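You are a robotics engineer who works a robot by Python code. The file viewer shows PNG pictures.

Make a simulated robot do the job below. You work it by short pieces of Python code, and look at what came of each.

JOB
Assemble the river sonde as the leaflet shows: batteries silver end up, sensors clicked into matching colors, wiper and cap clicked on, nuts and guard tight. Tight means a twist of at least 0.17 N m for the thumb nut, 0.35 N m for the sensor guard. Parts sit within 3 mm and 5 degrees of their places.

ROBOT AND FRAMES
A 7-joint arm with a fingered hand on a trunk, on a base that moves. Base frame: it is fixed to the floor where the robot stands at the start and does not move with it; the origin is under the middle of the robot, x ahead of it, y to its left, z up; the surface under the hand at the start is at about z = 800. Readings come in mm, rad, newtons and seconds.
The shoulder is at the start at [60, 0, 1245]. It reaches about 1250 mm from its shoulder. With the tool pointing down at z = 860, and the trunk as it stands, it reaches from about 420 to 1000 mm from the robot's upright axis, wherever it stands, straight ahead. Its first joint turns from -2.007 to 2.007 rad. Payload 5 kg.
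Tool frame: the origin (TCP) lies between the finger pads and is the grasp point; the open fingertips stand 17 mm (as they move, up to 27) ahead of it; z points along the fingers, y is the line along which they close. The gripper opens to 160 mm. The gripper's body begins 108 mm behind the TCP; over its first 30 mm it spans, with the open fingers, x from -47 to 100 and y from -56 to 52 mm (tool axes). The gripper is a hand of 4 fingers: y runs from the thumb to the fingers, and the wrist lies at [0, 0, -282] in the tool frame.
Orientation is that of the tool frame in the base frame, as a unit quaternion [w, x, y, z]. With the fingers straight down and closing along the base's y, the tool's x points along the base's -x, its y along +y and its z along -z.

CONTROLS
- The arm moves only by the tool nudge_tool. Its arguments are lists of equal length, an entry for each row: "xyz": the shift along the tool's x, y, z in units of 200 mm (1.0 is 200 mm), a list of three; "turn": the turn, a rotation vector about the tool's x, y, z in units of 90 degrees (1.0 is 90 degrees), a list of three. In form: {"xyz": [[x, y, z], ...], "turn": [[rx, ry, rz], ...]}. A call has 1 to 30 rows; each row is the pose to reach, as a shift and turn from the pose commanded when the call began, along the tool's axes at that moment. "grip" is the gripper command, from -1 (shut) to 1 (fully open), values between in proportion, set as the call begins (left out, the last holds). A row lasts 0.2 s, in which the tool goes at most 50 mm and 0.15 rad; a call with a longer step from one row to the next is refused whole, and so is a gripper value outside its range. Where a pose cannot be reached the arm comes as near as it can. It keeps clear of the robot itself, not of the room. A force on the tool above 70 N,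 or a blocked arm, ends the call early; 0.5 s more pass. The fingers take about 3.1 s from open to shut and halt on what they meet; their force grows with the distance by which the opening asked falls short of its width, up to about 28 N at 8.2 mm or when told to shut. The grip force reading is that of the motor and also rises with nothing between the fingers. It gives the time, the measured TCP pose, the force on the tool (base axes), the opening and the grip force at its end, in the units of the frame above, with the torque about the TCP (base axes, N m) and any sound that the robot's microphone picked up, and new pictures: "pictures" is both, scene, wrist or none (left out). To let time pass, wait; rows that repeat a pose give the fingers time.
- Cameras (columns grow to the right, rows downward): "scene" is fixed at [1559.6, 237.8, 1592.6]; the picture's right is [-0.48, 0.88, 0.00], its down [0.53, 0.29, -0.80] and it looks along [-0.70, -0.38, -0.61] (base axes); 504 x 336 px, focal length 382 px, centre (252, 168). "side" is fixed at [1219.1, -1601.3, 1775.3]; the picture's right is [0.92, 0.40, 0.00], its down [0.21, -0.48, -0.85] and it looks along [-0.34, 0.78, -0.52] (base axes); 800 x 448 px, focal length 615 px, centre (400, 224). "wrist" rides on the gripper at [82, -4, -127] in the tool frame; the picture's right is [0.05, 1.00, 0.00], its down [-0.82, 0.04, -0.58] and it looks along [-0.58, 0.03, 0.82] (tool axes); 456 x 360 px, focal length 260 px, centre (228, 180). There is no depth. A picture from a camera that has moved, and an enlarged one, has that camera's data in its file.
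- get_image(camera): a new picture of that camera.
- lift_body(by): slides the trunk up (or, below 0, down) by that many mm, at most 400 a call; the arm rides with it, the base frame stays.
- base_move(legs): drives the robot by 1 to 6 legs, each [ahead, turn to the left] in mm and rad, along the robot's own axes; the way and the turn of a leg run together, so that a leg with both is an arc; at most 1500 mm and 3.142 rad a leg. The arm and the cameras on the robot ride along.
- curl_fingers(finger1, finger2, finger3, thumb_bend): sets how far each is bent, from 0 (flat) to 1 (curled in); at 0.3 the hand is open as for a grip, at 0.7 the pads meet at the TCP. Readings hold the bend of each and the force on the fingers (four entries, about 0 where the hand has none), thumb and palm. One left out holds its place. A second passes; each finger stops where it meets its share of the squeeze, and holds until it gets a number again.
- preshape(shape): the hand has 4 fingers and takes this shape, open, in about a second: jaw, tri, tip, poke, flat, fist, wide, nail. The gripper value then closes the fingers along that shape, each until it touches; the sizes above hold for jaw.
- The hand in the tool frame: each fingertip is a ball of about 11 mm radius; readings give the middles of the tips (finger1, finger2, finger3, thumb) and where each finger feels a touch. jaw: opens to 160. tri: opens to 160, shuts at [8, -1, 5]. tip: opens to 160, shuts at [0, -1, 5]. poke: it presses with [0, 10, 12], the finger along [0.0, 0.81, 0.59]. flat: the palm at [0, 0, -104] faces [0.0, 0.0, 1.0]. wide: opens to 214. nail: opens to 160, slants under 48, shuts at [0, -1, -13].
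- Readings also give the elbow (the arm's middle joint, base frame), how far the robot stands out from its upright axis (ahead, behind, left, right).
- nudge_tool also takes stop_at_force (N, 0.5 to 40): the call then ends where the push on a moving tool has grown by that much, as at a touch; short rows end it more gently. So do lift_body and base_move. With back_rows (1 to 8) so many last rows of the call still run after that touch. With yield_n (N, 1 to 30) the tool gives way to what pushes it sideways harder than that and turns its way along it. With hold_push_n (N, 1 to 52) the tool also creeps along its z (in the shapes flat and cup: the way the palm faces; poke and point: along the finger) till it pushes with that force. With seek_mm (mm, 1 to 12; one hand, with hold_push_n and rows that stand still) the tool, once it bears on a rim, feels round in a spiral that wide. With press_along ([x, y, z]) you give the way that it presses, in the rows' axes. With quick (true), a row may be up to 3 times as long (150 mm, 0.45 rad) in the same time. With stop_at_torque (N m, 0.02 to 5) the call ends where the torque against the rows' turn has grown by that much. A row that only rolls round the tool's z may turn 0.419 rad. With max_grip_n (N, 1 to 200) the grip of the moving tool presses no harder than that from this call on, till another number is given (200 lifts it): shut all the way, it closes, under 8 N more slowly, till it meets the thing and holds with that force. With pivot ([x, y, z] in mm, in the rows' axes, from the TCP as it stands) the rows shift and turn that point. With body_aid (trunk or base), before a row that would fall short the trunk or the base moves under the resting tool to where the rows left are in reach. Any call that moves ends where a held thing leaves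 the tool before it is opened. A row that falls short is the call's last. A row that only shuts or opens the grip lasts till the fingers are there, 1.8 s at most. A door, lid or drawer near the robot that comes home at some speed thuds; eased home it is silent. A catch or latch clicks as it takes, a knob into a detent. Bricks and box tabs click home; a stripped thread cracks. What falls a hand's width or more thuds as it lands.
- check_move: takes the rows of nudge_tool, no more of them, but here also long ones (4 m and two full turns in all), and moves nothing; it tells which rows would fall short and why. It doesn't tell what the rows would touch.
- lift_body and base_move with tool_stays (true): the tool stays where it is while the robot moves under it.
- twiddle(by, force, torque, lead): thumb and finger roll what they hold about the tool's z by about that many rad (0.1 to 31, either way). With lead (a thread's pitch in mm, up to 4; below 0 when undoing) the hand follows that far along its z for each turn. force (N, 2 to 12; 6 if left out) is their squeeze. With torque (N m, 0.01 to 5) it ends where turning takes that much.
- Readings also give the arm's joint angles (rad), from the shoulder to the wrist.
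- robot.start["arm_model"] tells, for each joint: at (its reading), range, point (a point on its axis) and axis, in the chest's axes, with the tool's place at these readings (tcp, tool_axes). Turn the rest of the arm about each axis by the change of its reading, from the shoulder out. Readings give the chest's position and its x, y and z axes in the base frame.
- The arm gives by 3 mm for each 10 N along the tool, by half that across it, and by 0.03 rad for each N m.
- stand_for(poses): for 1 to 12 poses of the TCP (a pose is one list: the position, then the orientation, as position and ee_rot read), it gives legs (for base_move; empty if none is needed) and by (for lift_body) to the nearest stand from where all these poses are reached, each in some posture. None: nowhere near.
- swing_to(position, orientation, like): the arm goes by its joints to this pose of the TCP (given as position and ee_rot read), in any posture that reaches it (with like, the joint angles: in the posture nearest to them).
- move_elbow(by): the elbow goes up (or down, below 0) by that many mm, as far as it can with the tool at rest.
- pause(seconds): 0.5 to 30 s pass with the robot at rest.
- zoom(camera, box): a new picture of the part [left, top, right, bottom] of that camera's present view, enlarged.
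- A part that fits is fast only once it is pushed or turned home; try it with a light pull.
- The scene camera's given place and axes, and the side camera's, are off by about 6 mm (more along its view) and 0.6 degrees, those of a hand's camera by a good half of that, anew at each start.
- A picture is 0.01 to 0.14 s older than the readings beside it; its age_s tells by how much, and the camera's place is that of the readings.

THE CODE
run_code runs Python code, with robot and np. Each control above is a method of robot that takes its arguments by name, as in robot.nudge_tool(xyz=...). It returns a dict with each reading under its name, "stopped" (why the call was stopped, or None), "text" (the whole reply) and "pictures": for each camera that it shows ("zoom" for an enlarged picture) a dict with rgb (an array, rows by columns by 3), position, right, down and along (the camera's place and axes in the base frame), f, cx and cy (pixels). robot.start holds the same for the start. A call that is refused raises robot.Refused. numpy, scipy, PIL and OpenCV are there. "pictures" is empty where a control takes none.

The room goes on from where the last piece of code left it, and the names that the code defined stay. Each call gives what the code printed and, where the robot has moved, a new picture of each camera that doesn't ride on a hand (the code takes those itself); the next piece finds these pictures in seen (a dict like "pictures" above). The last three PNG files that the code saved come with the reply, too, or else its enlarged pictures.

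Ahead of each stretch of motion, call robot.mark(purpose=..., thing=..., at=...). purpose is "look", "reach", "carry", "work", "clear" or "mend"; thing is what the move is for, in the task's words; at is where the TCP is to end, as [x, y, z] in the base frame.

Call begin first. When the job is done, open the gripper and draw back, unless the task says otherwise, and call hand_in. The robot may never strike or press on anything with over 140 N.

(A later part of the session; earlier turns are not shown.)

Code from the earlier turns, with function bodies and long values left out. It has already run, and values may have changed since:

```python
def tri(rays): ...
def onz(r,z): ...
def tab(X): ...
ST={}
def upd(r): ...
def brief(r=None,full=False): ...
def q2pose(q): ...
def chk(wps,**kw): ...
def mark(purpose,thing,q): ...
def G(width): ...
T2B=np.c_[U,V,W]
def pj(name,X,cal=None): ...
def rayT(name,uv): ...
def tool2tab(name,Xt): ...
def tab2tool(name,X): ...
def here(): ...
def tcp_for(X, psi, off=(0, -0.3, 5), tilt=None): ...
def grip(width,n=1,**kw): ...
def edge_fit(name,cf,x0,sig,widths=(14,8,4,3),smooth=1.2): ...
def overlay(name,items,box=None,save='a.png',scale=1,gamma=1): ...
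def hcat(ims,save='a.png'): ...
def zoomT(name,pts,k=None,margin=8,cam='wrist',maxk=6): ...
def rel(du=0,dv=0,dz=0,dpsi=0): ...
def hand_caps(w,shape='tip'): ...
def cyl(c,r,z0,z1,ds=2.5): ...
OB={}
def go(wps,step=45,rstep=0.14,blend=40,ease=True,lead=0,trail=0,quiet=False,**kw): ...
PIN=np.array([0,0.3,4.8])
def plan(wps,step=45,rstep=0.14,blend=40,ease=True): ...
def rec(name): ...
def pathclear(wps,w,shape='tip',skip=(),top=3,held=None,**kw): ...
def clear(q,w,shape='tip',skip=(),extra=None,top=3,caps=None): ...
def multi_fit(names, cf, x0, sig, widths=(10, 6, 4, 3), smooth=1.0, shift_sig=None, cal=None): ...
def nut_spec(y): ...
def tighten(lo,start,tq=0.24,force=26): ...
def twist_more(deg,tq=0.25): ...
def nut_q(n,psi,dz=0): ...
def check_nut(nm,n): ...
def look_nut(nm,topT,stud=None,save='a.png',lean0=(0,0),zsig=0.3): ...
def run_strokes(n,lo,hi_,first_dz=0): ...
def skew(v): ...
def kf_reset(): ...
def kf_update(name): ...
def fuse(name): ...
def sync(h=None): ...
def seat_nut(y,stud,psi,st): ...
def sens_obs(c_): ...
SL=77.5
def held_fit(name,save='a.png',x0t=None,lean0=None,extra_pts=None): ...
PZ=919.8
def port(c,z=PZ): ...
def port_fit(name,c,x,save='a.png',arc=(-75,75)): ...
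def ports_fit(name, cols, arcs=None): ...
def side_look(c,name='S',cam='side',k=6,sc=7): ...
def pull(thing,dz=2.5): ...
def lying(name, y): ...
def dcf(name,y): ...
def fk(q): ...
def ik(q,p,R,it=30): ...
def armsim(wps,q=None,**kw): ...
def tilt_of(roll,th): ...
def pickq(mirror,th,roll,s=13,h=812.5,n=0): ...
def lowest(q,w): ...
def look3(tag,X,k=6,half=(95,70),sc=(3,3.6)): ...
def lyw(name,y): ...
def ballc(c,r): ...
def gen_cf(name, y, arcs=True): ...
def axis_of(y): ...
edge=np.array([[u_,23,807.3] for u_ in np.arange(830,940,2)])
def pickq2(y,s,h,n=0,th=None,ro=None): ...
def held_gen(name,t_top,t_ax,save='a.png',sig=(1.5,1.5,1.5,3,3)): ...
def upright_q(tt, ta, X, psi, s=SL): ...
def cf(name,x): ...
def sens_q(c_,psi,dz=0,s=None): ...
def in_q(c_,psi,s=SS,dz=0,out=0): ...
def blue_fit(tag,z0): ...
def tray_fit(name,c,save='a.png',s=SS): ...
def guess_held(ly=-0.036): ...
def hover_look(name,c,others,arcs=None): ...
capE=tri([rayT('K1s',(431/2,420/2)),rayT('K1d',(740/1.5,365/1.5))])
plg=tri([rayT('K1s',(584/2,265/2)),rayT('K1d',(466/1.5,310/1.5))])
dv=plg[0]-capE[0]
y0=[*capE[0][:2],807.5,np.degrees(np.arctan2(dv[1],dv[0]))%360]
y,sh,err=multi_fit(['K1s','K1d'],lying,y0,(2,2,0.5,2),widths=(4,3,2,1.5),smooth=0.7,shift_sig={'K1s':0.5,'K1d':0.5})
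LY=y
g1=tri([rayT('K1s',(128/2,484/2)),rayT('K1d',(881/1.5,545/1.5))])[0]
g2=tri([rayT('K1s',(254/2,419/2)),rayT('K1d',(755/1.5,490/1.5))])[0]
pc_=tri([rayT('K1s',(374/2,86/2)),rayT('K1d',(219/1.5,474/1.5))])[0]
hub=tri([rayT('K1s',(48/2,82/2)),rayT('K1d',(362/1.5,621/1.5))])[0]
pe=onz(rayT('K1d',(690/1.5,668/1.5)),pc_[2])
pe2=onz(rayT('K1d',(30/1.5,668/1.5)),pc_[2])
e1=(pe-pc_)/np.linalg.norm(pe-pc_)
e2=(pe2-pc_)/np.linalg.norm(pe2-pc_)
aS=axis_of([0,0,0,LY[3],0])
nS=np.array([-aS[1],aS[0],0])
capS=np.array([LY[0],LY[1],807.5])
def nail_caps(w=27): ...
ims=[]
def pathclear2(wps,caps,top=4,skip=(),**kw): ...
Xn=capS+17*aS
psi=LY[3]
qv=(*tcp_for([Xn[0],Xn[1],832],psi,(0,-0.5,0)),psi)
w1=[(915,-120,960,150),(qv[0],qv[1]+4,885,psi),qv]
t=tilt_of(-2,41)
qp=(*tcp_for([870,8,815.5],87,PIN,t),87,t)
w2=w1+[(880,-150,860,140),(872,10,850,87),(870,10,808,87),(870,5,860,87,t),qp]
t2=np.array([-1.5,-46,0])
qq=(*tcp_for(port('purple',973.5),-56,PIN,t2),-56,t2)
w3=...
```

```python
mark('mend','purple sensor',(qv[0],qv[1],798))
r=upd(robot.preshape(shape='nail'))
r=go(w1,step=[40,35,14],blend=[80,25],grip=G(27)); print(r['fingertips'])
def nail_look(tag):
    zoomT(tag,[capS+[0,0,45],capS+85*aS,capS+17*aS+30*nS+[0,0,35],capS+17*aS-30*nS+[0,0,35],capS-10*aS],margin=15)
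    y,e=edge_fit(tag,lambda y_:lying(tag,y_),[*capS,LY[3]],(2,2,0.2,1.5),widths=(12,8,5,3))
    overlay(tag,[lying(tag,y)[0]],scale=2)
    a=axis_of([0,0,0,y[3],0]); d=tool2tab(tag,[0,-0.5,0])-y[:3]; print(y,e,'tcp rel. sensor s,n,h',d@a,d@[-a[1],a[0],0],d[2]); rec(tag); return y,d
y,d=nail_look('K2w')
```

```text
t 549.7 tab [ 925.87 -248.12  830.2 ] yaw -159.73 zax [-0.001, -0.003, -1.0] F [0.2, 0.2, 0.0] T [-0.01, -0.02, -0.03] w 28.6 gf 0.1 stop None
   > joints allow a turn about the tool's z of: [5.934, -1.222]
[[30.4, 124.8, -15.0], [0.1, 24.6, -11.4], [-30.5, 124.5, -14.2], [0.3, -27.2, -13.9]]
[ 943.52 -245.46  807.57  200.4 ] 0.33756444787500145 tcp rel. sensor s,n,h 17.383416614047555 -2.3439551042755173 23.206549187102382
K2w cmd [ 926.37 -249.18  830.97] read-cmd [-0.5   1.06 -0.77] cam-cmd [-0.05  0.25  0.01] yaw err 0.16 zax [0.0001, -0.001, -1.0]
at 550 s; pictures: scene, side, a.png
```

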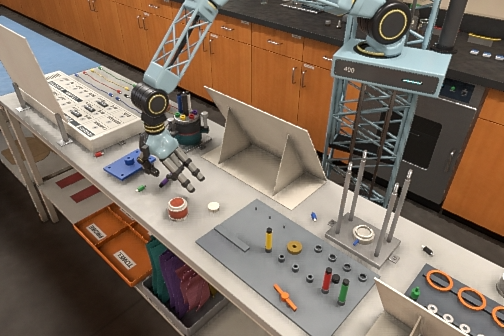

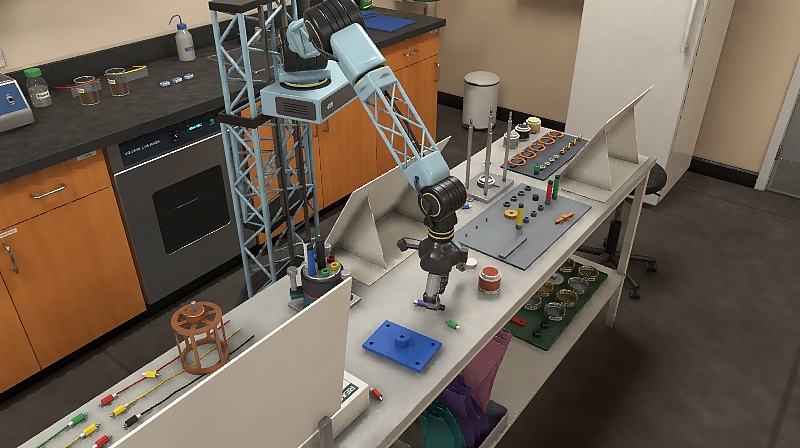

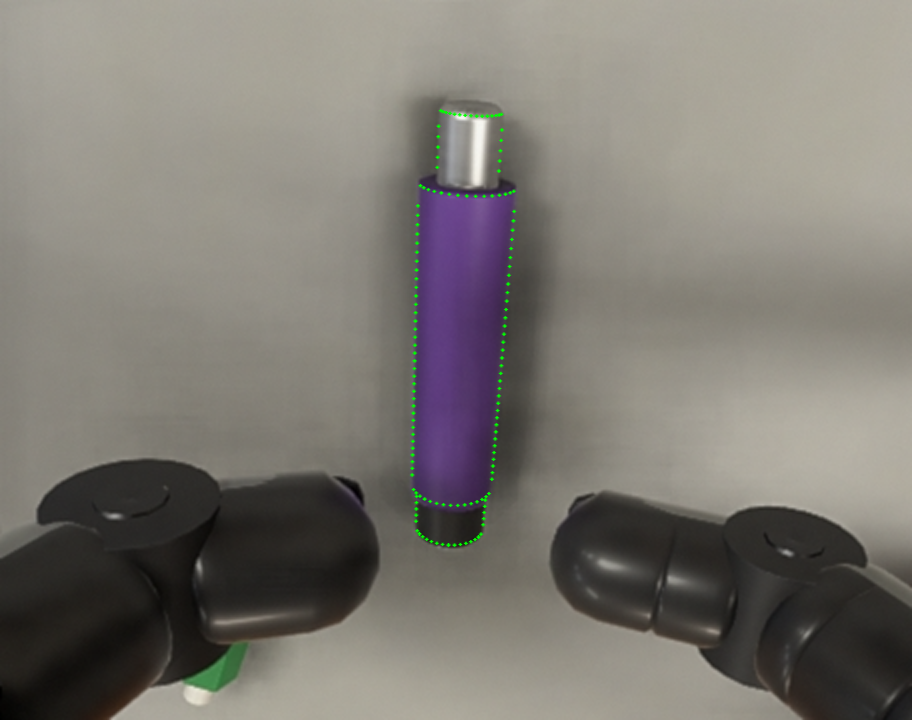

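```python
d=0.6*nS
r=go([rel(d[0],d[1],-24),rel(d[0],d[1],-36)],step=[5,2.5],blend=2,ease=False,stop_at_force=3.0)
if r['stopped'] and tab(ST['p'])[2]<803:
    r=upd(robot.nudge_tool(xyz=[[0,0,0]]*5,turn=[[0,0,0]]*5,grip=-1,max_grip_n=5,hold_push_n=3)); sync(ST['psi']); brief(r)
    print(r['finger forces'],r['fingertips'])
    if r['gripper_width']>7:
        r=go([rel(dz=24)],step=8,trail=1); print(r['finger forces'],r['fingertips'])
def nail_held(tag,t_top,hd,save='a.png'):
    o=tab(ST['cp']); a=axis_of([0,0,0,hd,0]); top=o+(T2B.T@ST['cR'].as_matrix())@t_top; n=np.array([-a[1],a[0],0])
    zoomT(tag,[top-8*a,top+90*a,top+17*a+25*n,top+17*a-25*n],margin=15)
    y,e=edge_fit(tag,lambda y:gen_cf(tag,y),[*tool2tab(tag,t_top),hd,1],(1.5,1.5,0.7,2,1.5),widths=(12,8,5,3)); a=axis_of(y)
    tp=tab2tool(tag,y[:3]); ax=(tab2tool(tag,y[:3]+50*a)-tp)/50
    print(y,round(e,2),'tool cap',tp,'axis',np.round(ax,3).tolist(),'s17',y[:3]+17*a,'plug end',y[:3]+SL*a)
    overlay(tag,[gen_cf(tag,y)[0]],scale=2,save=save); return y,tp,ax
y,hs_top,hs_ax=nail_held('K3w',np.array([-17.4,-2.7,-8.5]),200.4)
```

```text
t 552.3 tab [ 926.99 -248.44  798.8 ] yaw -159.84 zax [0.001, -0.004, -1.0] F [0.6, 0.0, 1.3] T [0.03, -0.01, -0.01] w 28.7 gf 0.1 stop stopped in row 10: the force on the tool changed by as much as was asked; the commanded pose now lies on the row's line, as far along as the tool got
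   > touch: [-, [0.4, 19.2, -1.9], -, -]
   > joints allow a turn about the tool's z of: [5.934, -1.222]
   > stopped in row 10: the force on the tool changed by as much as was asked; the commanded pose now lies on the row's line, as far along as the tool got
t 554.4 tab [ 926.06 -248.07  799.9 ] yaw -159.84 zax [-0.004, 0.013, -1.0] F [-0.3, 3.2, 6.2] T [0.63, 0.07, 0.03] w 11.0 gf 5.2 stop None
   > mean force: [-0.33, 1.91, 4.09]
   > touch: [[29.5, 116.0, 0.6], [-0.4, 6.1, -11.0], [-30.0, 115.8, 0.5], [-0.5, -10.7, -10.2]]
   > joints allow a turn about the tool's z of: [5.934, -1.222]
[2.8, 3.8, 2.8, 0.1, 3.6, 0.0] [[30.3, 116.3, -6.3], [0.1, 13.7, -11.5], [-30.0, 115.7, -6.5], [0.2, -20.0, -13.7]]
t 555.6 tab [ 925.35 -249.3   820.7 ] yaw -159.73 zax [-0.001, 0.002, -1.0] F [-0.5, 0.2, 0.6] T [-0.04, 0.03, -0.01] w 10.5 gf 4.5 stop None
   > touch: [-, [-0.6, 5.9, -10.9], -, [-0.3, -9.7, -9.9]]
   > joints allow a turn about the tool's z of: [5.934, -1.222]
[0.0, 4.5, 0.0, 0.0, 4.2, 0.0] [[30.0, 108.6, -2.3], [0.1, 13.7, -11.5], [-29.9, 102.8, 0.9], [0.2, -20.0, -13.7]]
[ 942.71 -244.56  831.21  200.2     3.68] 0.38 tool cap [-17.73  -2.2   -9.41] axis [0.998, 0.003, 0.063] s17 [ 926.79 -250.42  830.12] plug end [ 870.13 -271.27  826.24]
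at 556 s; pictures: scene, side, a.png
```

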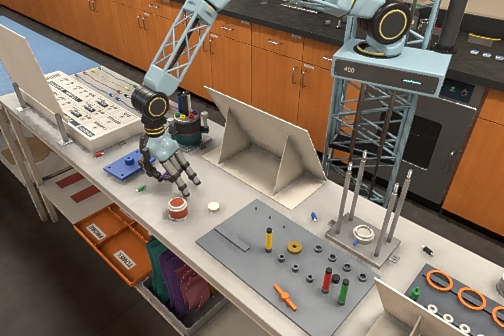

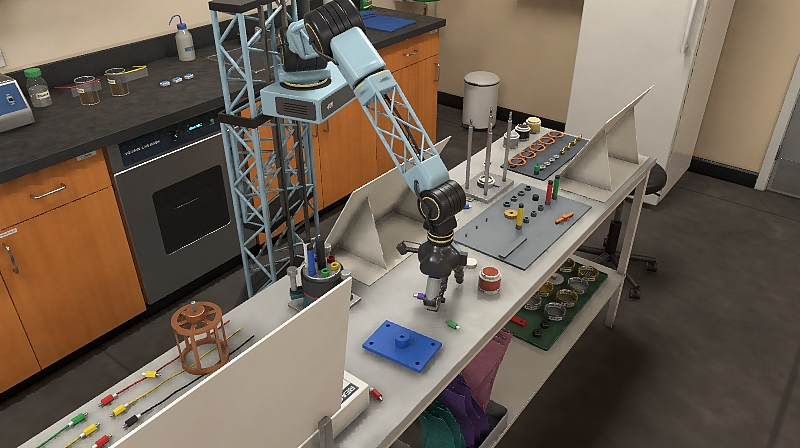

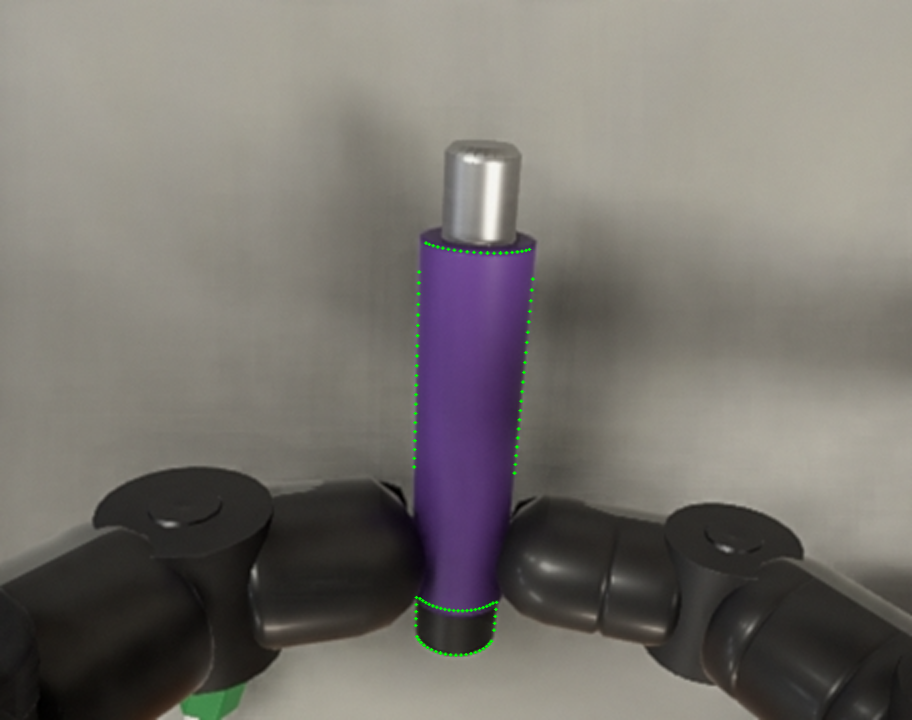

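```python
psi=87.0; t=tilt_of(-6.5,2.5)
qt=(*tcp_for([874,10.7,815.3+4],psi,hs_top+17*hs_ax,t),psi,t); print(qt)
c=here()
wps=[(c[0]-10,c[1]+10,872,c[3]-10),(870,-120,882,130),(qt[0],qt[1]-8,872,psi+2,t*0.6),qt]; BL=[20,70,25]
caps=nail_caps(12)+[(hs_top,hs_top+72*hs_ax,8,'held')]
pc=pathclear2(wps,caps,top=6,blend=BL); print(pc)
pc=[p_ for p_ in pc if p_[1] not in ('tray','rail')]
if pc[0][0]>5:
    mark('mend','purple sensor',(qt[0],qt[1],qt[2]-4))
    r=go(wps,step=[18,30,28,13],rstep=0.13,blend=BL); print(r['finger forces'])
    if not r['stopped']:
        y,hs_top,hs_ax=nail_held('K4w',hs_top,87); look3('K4',np.array([875,25,818.]),half=(95,85))
```

```text
(np.float64(877.1344692929184), np.float64(11.666544099539461), np.float64(811.2959228631657), 87.0, array([-6.5 ,  2.5 , -0.14]))
[(-1.4, 'tray', 'o', [877.0, 12.0, 811.0, 87.0]), (1.0, 'rail', 'o', [877.0, 12.0, 811.0, 87.0]), (5.1, 'clay', 'o', [895.0, -185.0, 876.0, 163.0]), (17.0, 'disc', 'held', [877.0, 12.0, 811.0, 87.0]), (29.1, 'gplug', 't1', [924.0, -247.0, 829.0, 199.0]), (66.4, 'bplate', 't1', [924.0, -247.0, 829.0, 199.0])]
t 560.5 tab [879.32  11.37 807.6 ] yaw 87.33 zax [0.115, 0.028, -0.993] F [-0.6, -0.3, 0.0] T [0.04, 0.01, 0.03] w 9.8 gf 4.9 stop None
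   > touch: [-, [-0.4, 5.4, -10.4], -, [0.1, -8.3, -10.1]]
   > joints allow a turn about the tool's z of: [4.014, -3.84]
[0.0, 4.0, 0.0, 0.1, 3.6, 0.0]
[875.1   -5.65 817.61  87.03   2.08] 0.32 tool cap [-17.27  -1.77  -9.73] axis [0.998, -0.003, 0.068] s17 [875.98  11.32 817.  ] plug end [879.12  71.7  814.8 ]
at 560 s; pictures: scene, side, a.png, b.png
```

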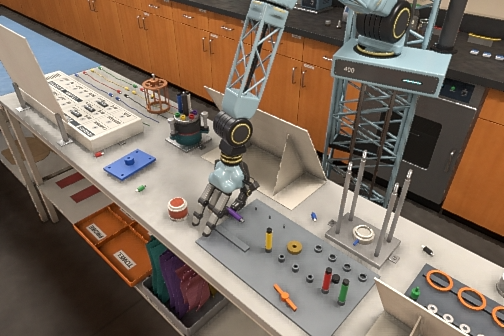

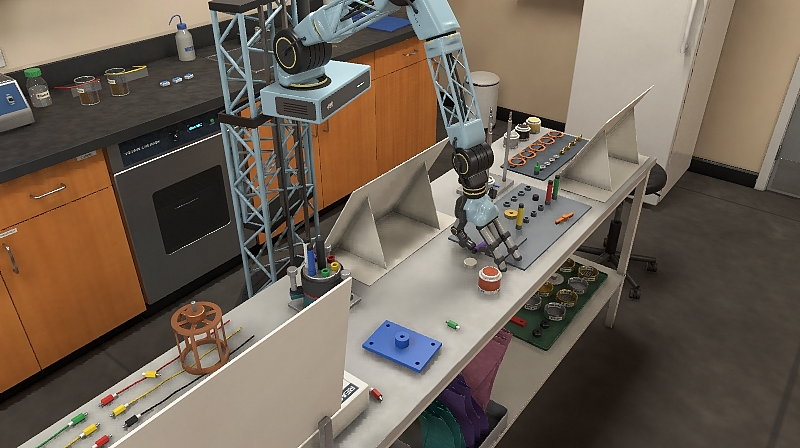

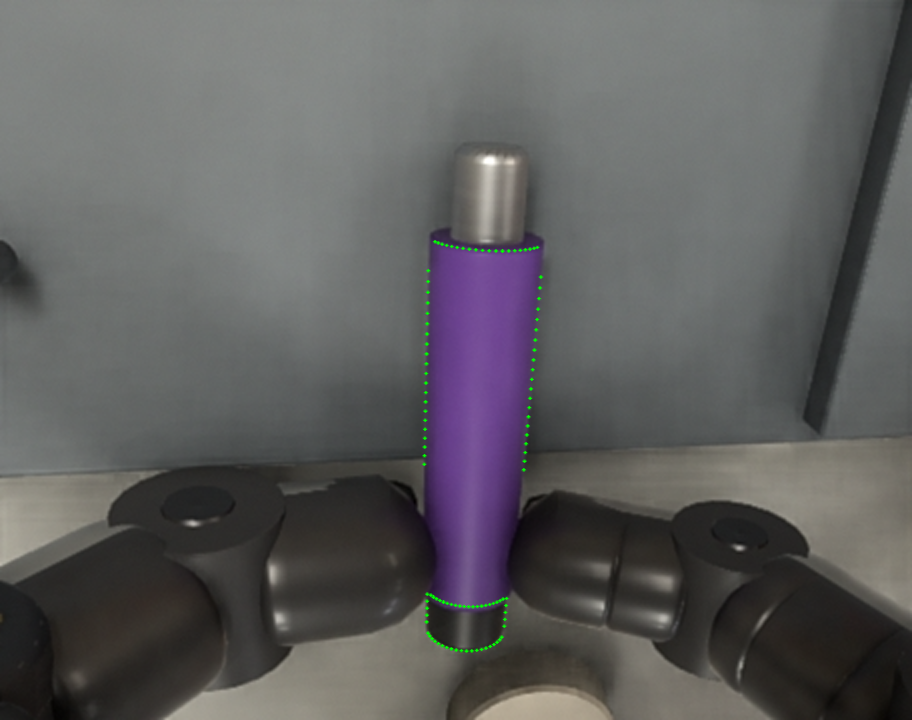

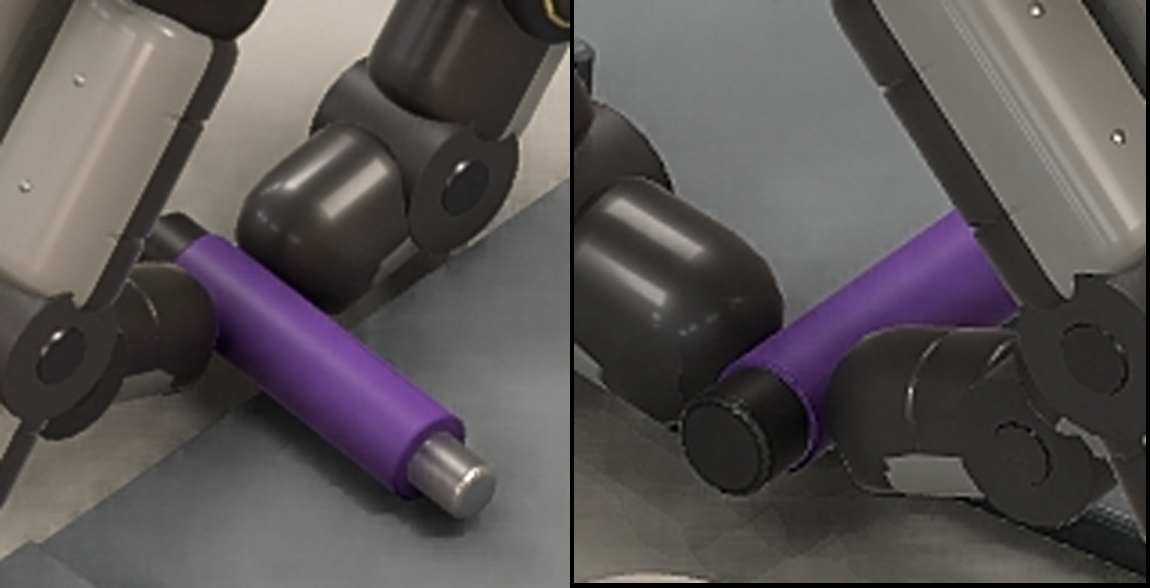

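```python
r=go([rel(0,-0.4,-2.3)],ease=False,trail=1); print(r['finger forces'])
grip(24)
r=upd(robot.pause(seconds=0.5))
y,hs_top,hs_ax=nail_held('K5w',hs_top+[0,0.5,0],87)
c=here()
qv=pickq2(y,15,862); print(qv)
wps=[(c[0],c[1],c[2]+22,c[3],ST['tilt']),(c[0],c[1],885,60,np.zeros(3)),(c[0],c[1]-2,888,-50,np.zeros(3)),qv]; BL=[10,25,15]
print(pathclear2(wps,nail_caps(24),top=6,blend=BL)); print(pathclear(wps,160,top=6,blend=BL)); armsim(wps,blend=BL); chk(wps)
```

```text
t 561.0 tab [877.53  11.1  806.1 ] yaw 87.43 zax [0.115, 0.028, -0.993] F [0.1, 0.9, 1.7] T [-0.01, 0.03, -0.01] w 9.9 gf 4.2 stop None
   > touch: [-, [0.2, 6.3, -10.2], -, [-0.1, -8.8, -10.9]]
   > joints allow a turn about the tool's z of: [4.014, -3.84]
[0.0, 4.5, 0.1, 0.0, 4.5, 0.0]
t 562.5 tab [877.57  11.32 805.8 ] yaw 87.43 zax [0.115, 0.028, -0.993] F [0.9, -1.0, -0.2] T [0.02, 0.01, -0.01] w 24.8 gf 0.0 stop None
   > mean force: [-0.08, -0.06, 0.35]
   > joints allow a turn about the tool's z of: [4.014, -3.84]
   tips [0.5, 23.6, -12.2] [0.7, -25.3, -14.3] [0.0, 0.0, 0.0, 0.0, 0.1, 0.1]
[873.84  -5.93 815.54  84.96   1.28] 0.29 tool cap [-16.92  -2.36 -10.42] axis [0.998, 0.035, 0.06] s17 [875.33  11.   815.16] plug end [880.64  71.26 813.81]
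(np.float64(875.3042986986414), np.float64(5.842260321069345), np.float64(865.609929342372), np.float64(-95.03810037692725), array([ -1.91, -41.  ,   0.72]))
[(0.2, 'tray', 'o', [878.0, 11.0, 813.0, 87.0]), (2.6, 'rail', 'o', [878.0, 11.0, 813.0, 87.0]), (11.0, 'clay', 'o', [878.0, 11.0, 858.0, 73.0]), (29.3, 'disc', 'f0', [878.0, 11.0, 813.0, 87.0]), (50.5, 'leaf', 'o', [875.0, 6.0, 866.0, -95.0])]
[(-8.8, 'tray', 't0', [878.0, 11.0, 813.0, 87.0]), (2.6, 'rail', 'o', [878.0, 11.0, 813.0, 87.0]), (11.0, 'clay', 'o', [878.0, 11.0, 858.0, 73.0]), (42.7, 'disc', 'o', [878.0, 11.0, 813.0, 87.0]), (50.5, 'leaf', 'o', [875.0, 6.0, 866.0, -95.0]), (70.3, 's_yellow', 't0', [878.0, 10.0, 887.0, -4.0])]
 end q [ 0.28  1.11 -0.45  1.6   1.23  1.23  2.05] max err 0.0 min margin 0.78 forearm axis to leaf 149 elbow [ 656.   25. 1436.] j6 [ 866. -179. 1078.]
every row is in reach
fingertips at the last pose, as now bent (base frame): [[717.0, -208.0, 861.0], [823.0, -220.0, 875.0], [736.0, -166.0, 900.0], [867.0, -238.0, 875.0]]
at 563 s; pictures: scene, side, a.png
```

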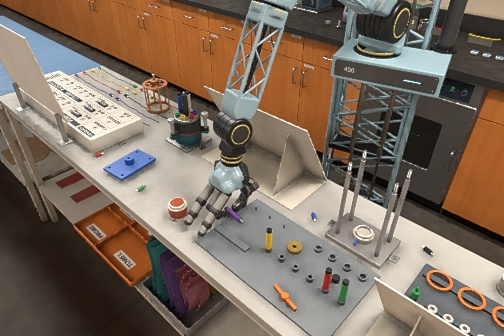

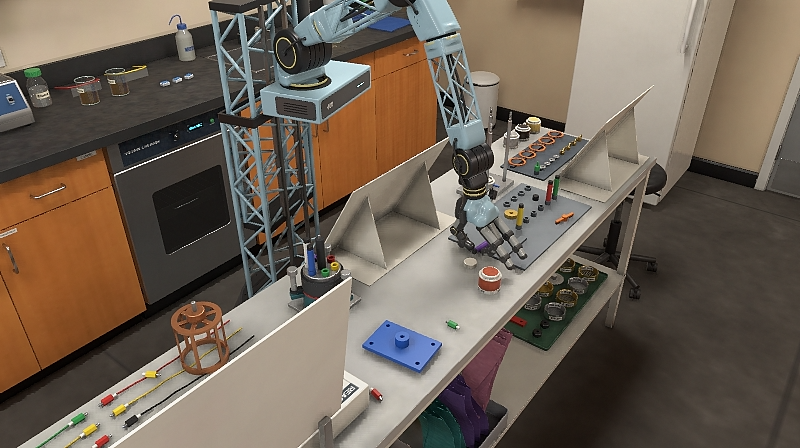

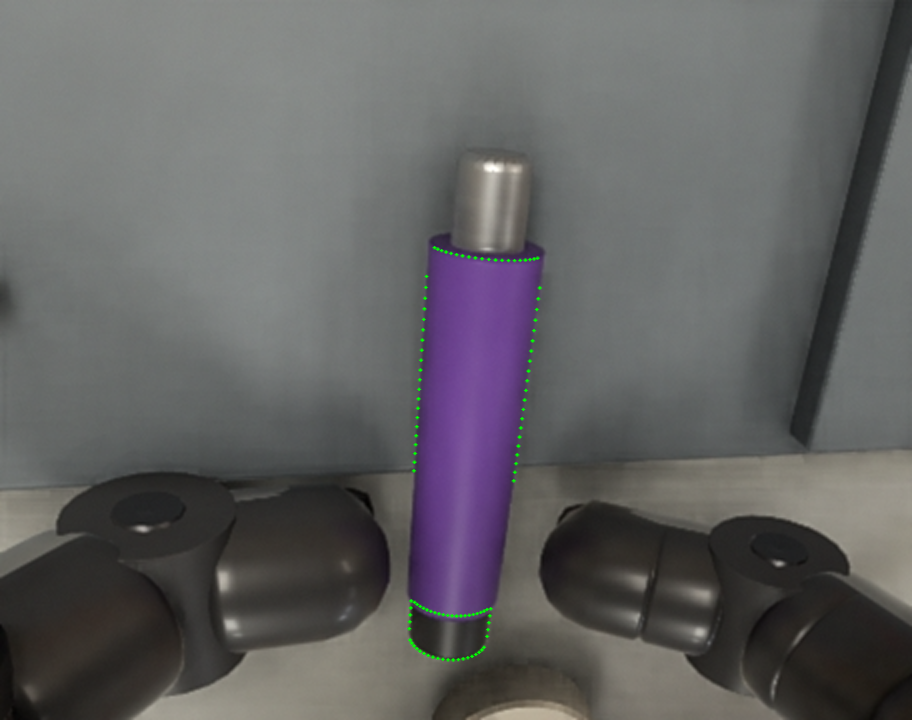

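```python
y=np.array([y[0],y[1],815.0,y[3],0]); aS=axis_of(y); nS=np.array([-aS[1],aS[0],0])
mark('mend','purple sensor',pickq2(y,15,815))
go([(c[0],c[1],c[2]+25,c[3],ST['tilt']),(c[0],c[1],886,75,np.zeros(3))],step=[12,25],blend=10)
r=upd(robot.preshape(shape='tip'))
q1=pickq2(y,15,855); q2=pickq2(y,15,828)
wps=[(c[0],c[1]-2,888,-45,np.zeros(3)),q1,q2]; BL=[15,12]
print(pathclear(wps,100,top=3,blend=BL))
r=go(wps,step=[20,20,9],rstep=0.145,blend=BL,grip=G(23)); print(r['fingertips'])
def tilt_look(tag,y):
    a=axis_of([0,0,0,y[3],0]); n=np.array([-a[1],a[0],0]); X=np.array(y[:3])
    zoomT(tag,[X-8*a+[0,0,20],X+85*a,X+15*a+29*n-[0,0,7],X+15*a-29*n-[0,0,7],X-[0,0,15]],margin=15)
    yw,e=edge_fit(tag,lambda y_:lyw(tag,y_),[*y[:4]],(2,1.0,2,1.5),widths=(18,10,5,3)); print(yw,e)
    overlay(tag,[lyw(tag,yw)[0],edge],scale=2); a=axis_of([0,0,0,yw[3],0])
    d=tool2tab(tag,PIN)-yw[:3]; print('pinch rel. sensor s,n,h',d@a,d@[-a[1],a[0],0],d[2]); return yw,d
yw,d=tilt_look('K6w',y); rec('K6w')
```

```text
t 564.7 tab [877.74  11.47 884.6 ] yaw 74.90 zax [0.007, -0.004, -1.0] F [0.1, 0.5, -0.4] T [-0.02, 0.0, -0.04] w 24.8 gf 0.0 stop None
   > joints allow a turn about the tool's z of: [3.665, -4.014]
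[(12.8, 'tray', 'o', [875.0, 6.0, 832.0, -95.0]), (14.0, 'rail', 't0', [875.0, 6.0, 832.0, -95.0]), (22.5, 'clay', 'o', [878.0, 11.0, 886.0, 62.0])]
t 571.1 tab [874.86   5.62 830.9 ] yaw -96.47 zax [0.034, 0.654, -0.755] F [0.6, -0.3, 0.1] T [0.04, 0.02, 0.04] w 23.7 gf 0.0 stop None
   > joints allow a turn about the tool's z of: [0.873, -6.283]
[[29.5, 125.0, -14.5], [0.1, 21.3, 5.5], [-30.2, 124.8, -14.7], [0.1, -23.1, 3.5]]
[875.17  -4.62 815.42  85.13] 0.28404191075687324
pinch rel. sensor s,n,h 13.203194730766649 0.8585035682356219 11.644457354393012
K6w cmd [875.41   5.69 831.17] read-cmd [-0.55 -0.07 -0.27] cam-cmd [ 1.18 -0.93 -1.7 ] yaw err -0.80 zax [0.0351, 0.654, -0.7557]
at 571 s; pictures: scene, side, a.png
```

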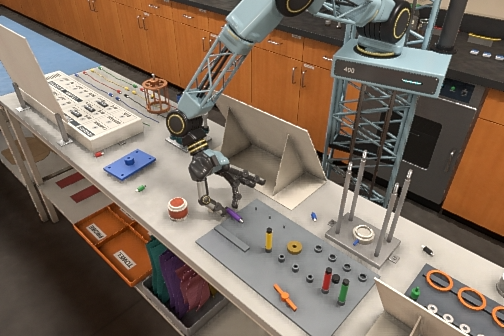

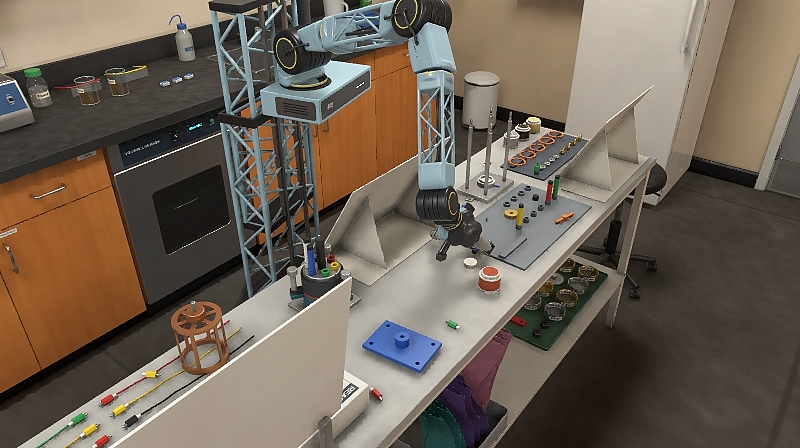

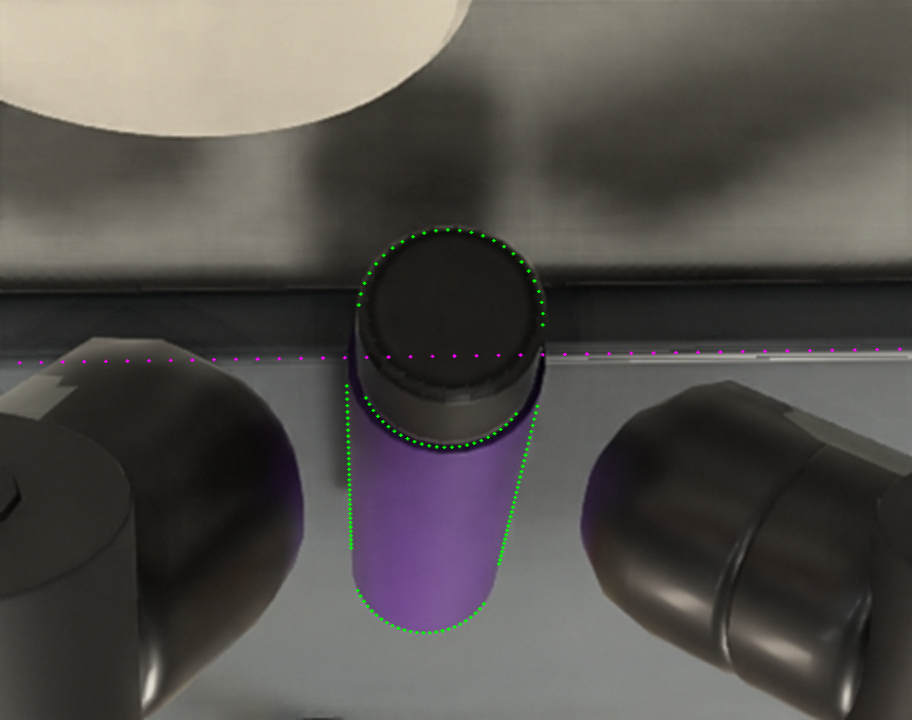

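```python
d=0.4*aS
r=go([rel(d[0],d[1],-6),rel(d[0],d[1],-11.6)],step=[4,1.7],blend=2,ease=False,stop_at_force=2.0)
yw,dd=tilt_look('K7w',yw)
if dd[2]<2.5:
    r=grip(0,max_grip_n=18)
    r=go([rel(dz=20)],step=7,trail=3); print(r['finger forces'],r['fingertips'])
    tt=tab2tool('K7w',yw[:3]); ta=(tab2tool('K7w',np.array(yw[:3])+50*axis_of([0,0,0,yw[3],0]))-tt)/50
    tt,ta=held_gen('K8w',np.array([0.2,-1.1,5.0])-14.5*ta,ta,sig=(0.4,1,0.4,3,3))
    look3('K8',np.array([875,20,835.]),half=(95,85))
```

```text
t 572.4 tab [874.49   5.42 821.3 ] yaw -96.47 zax [0.034, 0.654, -0.755] F [0.3, -0.1, 0.9] T [-0.02, -0.02, 0.02] w 23.4 gf 0.1 stop None
   > touch: [-, -, -, [8.2, -26.9, 19.0]]
   > joints allow a turn about the tool's z of: [1.047, -6.283]
[874.3   -4.59 815.17  85.25] 0.22561814634992397
pinch rel. sensor s,n,h 13.786005810904495 0.7300833867190589 1.128724903293005
t 573.7 tab [874.13   5.22 821.2 ] yaw -96.58 zax [0.033, 0.653, -0.757] F [-1.3, 0.0, 1.4] T [0.03, 0.21, 0.04] w 13.8 gf 10.0 stop None
   > mean force: [-0.01, -0.12, 0.47]
   > touch: [[36.2, 115.0, -0.1], [0.6, 8.5, 4.7], -, [-0.2, -7.6, 3.8]]
   > joints allow a turn about the tool's z of: [1.047, -6.283]
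   tips [-0.4, 16.4, 6.0] [-0.2, -17.6, 4.3] [1.4, 6.6, 0.0, 0.1, 6.6, 0.1]
t 575.2 tab [874.75   4.45 840.7 ] yaw -96.47 zax [0.034, 0.654, -0.755] F [1.3, 0.1, 0.0] T [0.01, -0.01, 0.03] w 14.1 gf 8.3 stop None
   > mean force: [-0.09, -0.1, 0.07]
   > touch: [-, [-0.1, 7.3, 4.6], -, [-0.1, -8.2, 4.3]]
   > joints allow a turn about the tool's z of: [0.873, -6.283]
[0.1, 6.0, 0.0, 0.0, 6.0, 0.0] [[30.3, 94.0, 5.1], [-0.4, 16.4, 6.0], [-29.7, 93.5, 3.9], [-0.4, -17.1, 2.9]]
K8w err 0.18 top [10.71  0.3  -4.83] axis [-0.7346, -0.033, 0.6777] s15 [-0.31 -0.2   5.33] tab bottom [882.97  71.15 834.18] tab axis [0.1191, 0.9923, -0.0331]
at 575 s; pictures: scene, side, a.png, b.png
```

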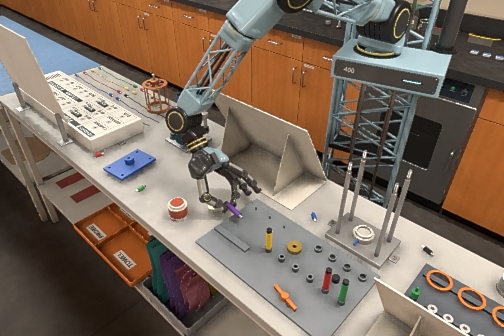

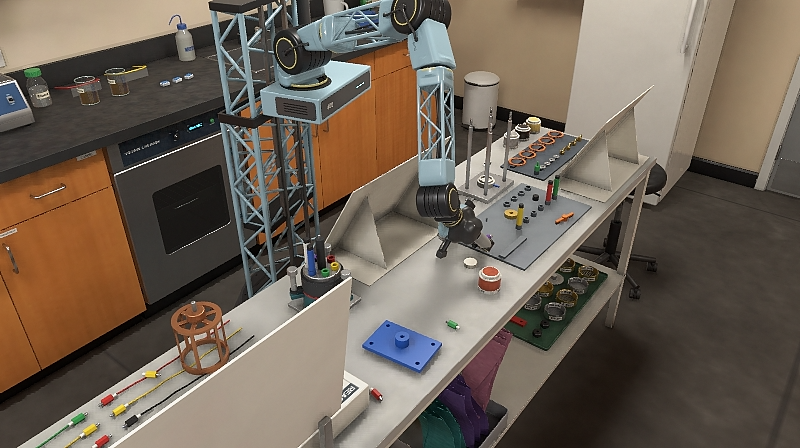

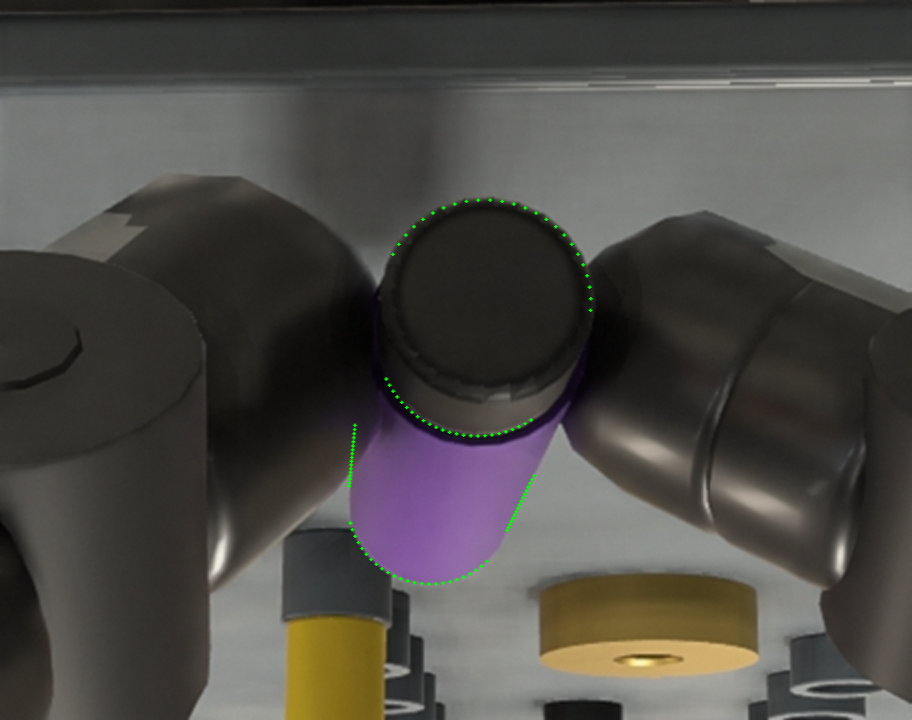

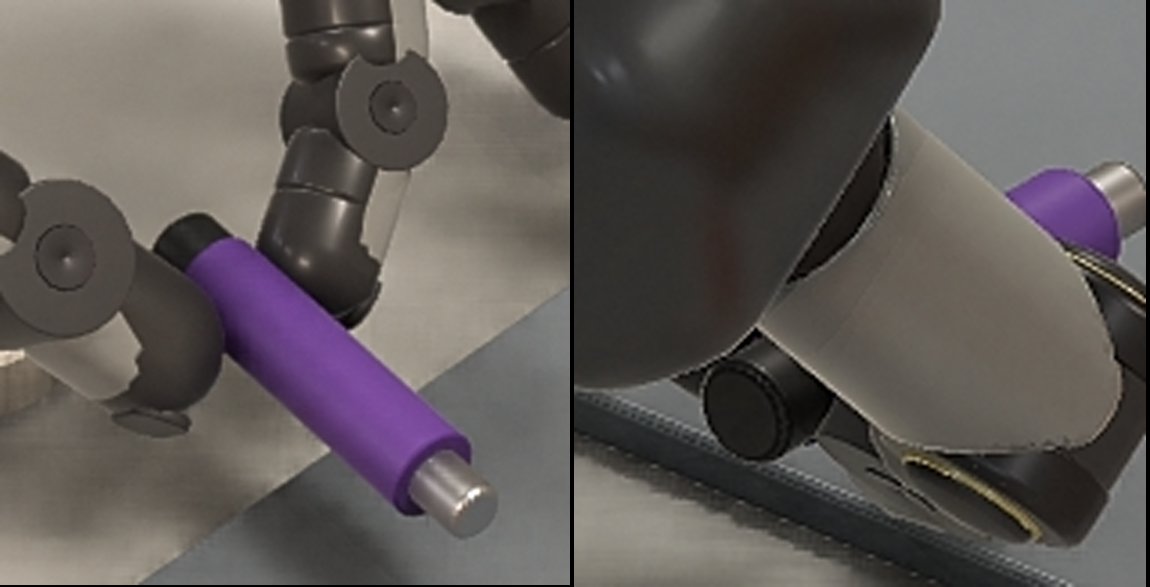

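```python
E_=np.array([[541+(694-541)*t_,-287,801+(1066-801)*t_] for t_ in np.linspace(0,1,25)])
ims=[]
for cam in ('scene','side'):
    zoomT('LE'+cam,E_,cam=cam,margin=12); ims.append(overlay('LE'+cam,[E_],save=None,scale=1.3 if cam=='scene' else 1.0))
hcat(ims)
qh=upright_q(tt,ta,port('purple',PZ+9),-56); print(qh)
qe=upright_q(tt,ta,port('purple',987.5-SL),-56); print(clear(qe,21,top=4))
c=here(); t0=np.array(ST['tilt'])
wps=[(874,-8,880,c[3],t0*0.85),(870,-90,935,-90,t0*0.2),(860,-300,1000,-75,qh[4]*0.2),(790,-405,1060,-62,qh[4]*0.5),(690,-385,1075,-56,qh[4]*0.9),(qh[0],qh[1],1050,-56,qh[4]),qh]
BL=[15,60,70,50,20,15]
hc=[(tt,tt+72*ta,8)]
print(pathclear(wps,14,held=hc,top=8,blend=BL)); armsim(wps,blend=BL); chk(wps)
q=np.array(ST['r']['joint angles'])
for i,w in enumerate(plan(wps,step=30,rstep=0.12,blend=BL)):
    p,R=q2pose(w); q,e=ik(q,p,R.as_matrix())
    if i%2==0: print(np.round(w[:4]),np.round(q,2))
```

```text
(np.float64(664.2147679701482), np.float64(-387.88018666425995), np.float64(995.1470532966857), -56, array([-2.12, 47.29,  0.  ]))
[(7.5, 'post', 't0'), (7.6, 'in_white', 'f0'), (8.7, 'leaf', 't2'), (38.8, 'in_blue', 'f0')]
[(6.3, 'port_purple', 'held', [664.0, -388.0, 995.0, -56.0]), (6.6, 'post', 't0', [664.0, -388.0, 995.0, -56.0]), (8.5, 'in_white', 'f0', [664.0, -388.0, 995.0, -56.0]), (12.4, 'leaf', 't2', [664.0, -388.0, 995.0, -56.0]), (20.9, 'tray', 'o', [875.0, 4.0, 846.0, -96.0]), (30.5, 'disc', 'held', [875.0, 4.0, 846.0, -96.0]), (39.5, 'in_blue', 'held', [664.0, -388.0, 1036.0, -56.0]), (40.1, 'rail', 't0', [875.0, 4.0, 846.0, -96.0])]
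 end q [ 0.83  0.61 -0.07  2.35  0.45 -0.64  1.47] max err 0.0 min margin 0.21 forearm axis to leaf 152 elbow [ 462. -121. 1630.] j6 [ 556. -211. 1186.]
every row is in reach
fingertips at the last pose, as now bent (base frame): [[459.0, -597.0, 1017.0], [526.0, -554.0, 991.0], [445.0, -558.0, 973.0], [558.0, -542.0, 992.0]]
[875.   0. 855. -96.] [ 0.28  1.1  -0.45  1.6   1.22  1.18  2.06]
[873. -33. 897. -94.] [ 0.18  1.02 -0.56  1.65  1.11  1.1   2.13]
[871. -78. 925. -91.] [ 0.07  0.98 -0.68  1.67  0.98  1.    2.17]
[ 868. -133.  948.  -87.] [ 0.04  0.97 -0.77  1.67  0.89  0.94  2.15]
[ 865. -190.  966.  -83.] [ 0.07  0.96 -0.81  1.65  0.84  0.92  2.07]
[ 862. -247.  984.  -79.] [ 0.1   0.96 -0.84  1.63  0.79  0.87  1.99]
[ 850. -301. 1004.  -74.] [ 0.13  0.93 -0.87  1.65  0.76  0.8   1.87]
[ 827. -350. 1029.  -69.] [ 0.16  0.88 -0.87  1.72  0.75  0.67  1.72]
[ 791. -390. 1054.  -63.] [ 0.2   0.78 -0.85  1.84  0.75  0.48  1.52]
[ 735. -394. 1068.  -59.] [ 0.31  0.59 -0.66  2.08  0.82  0.07  1.26]
[ 678. -386. 1064.  -56.] [ 0.75  0.45 -0.15  2.31  0.61 -0.41  1.3 ]
[ 664. -388. 1009.  -56.] [ 0.83  0.58 -0.06  2.35  0.47 -0.62  1.44]
at 575 s; pictures: scene, side, a.png
```

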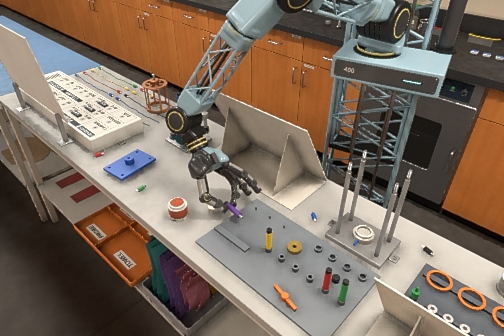

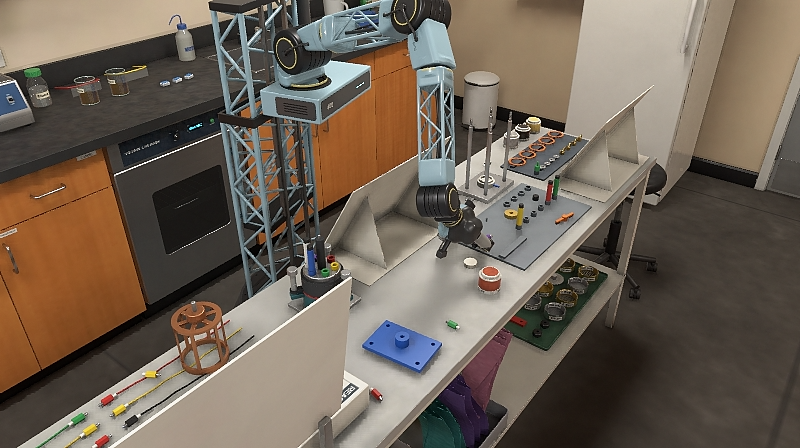

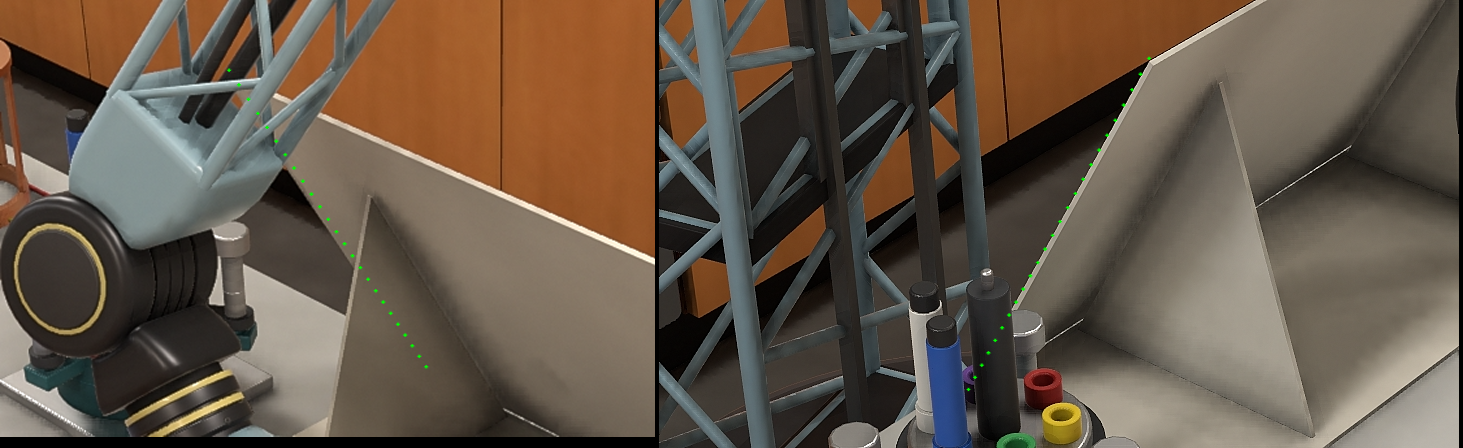

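```python
wps=[(874,-8,880,c[3],t0*0.85),(870,-90,935,-90,t0*0.2),(860,-300,1000,-75,qh[4]*0.2),(790,-405,1060,-62,qh[4]*0.5),(690,-385,1075,-56,qh[4]*0.9),(qh[0],qh[1],1052,-56,qh[4]),(qh[0],qh[1],1022,-56,qh[4])]
mark('carry','purple sensor',qh)
r=go(wps,step=[22,32,32,30,25,18,12],rstep=0.11,blend=BL); print(r['finger forces'],r['joint angles'])
if not r['stopped']:
    r=go([qh],step=5,ease=False,stop_at_force=3)
    tt1,ta1=held_gen('K9w',tt,ta,sig=(1,1,1,3,3))
    look3('K9',port('purple',975),half=(85,135))
```

```text
t 581.0 tab [ 662.59 -386.79 1023.2 ] yaw -55.26 zax [0.383, -0.628, -0.677] F [0.7, 0.1, -0.3] T [0.01, 0.02, 0.0] w 12.9 gf 8.0 stop None
   > touch: [-, [0.2, 7.6, 5.7], -, [-0.5, -8.3, 3.8]]
   > joints allow a turn about the tool's z of: [2.443, -6.283]
[0.0, 6.2, 0.0, 0.0, 6.1, 0.0] [0.724, 0.55, -0.183, 2.358, 0.433, -0.567, 1.51]
t 582.6 tab [ 664.02 -386.72  994.4 ] yaw -55.01 zax [0.383, -0.627, -0.678] F [0.1, 0.0, -0.8] T [0.04, -0.02, 0.02] w 12.9 gf 8.1 stop None
   > touch: [-, [-0.2, 8.9, 5.8], -, [0.1, -8.5, 3.4]]
   > joints allow a turn about the tool's z of: [2.443, -5.934]
K9w err 0.47 top [11.08 -0.7  -5.49] axis [-0.7336, -0.0191, 0.6793] s15 [ 0.08 -0.99  4.7 ] tab bottom [ 666.32 -390.1   929.61] tab axis [-0.01, -0.0093, -0.9999]
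at 583 s; pictures: scene, side, a.png, b.png
```

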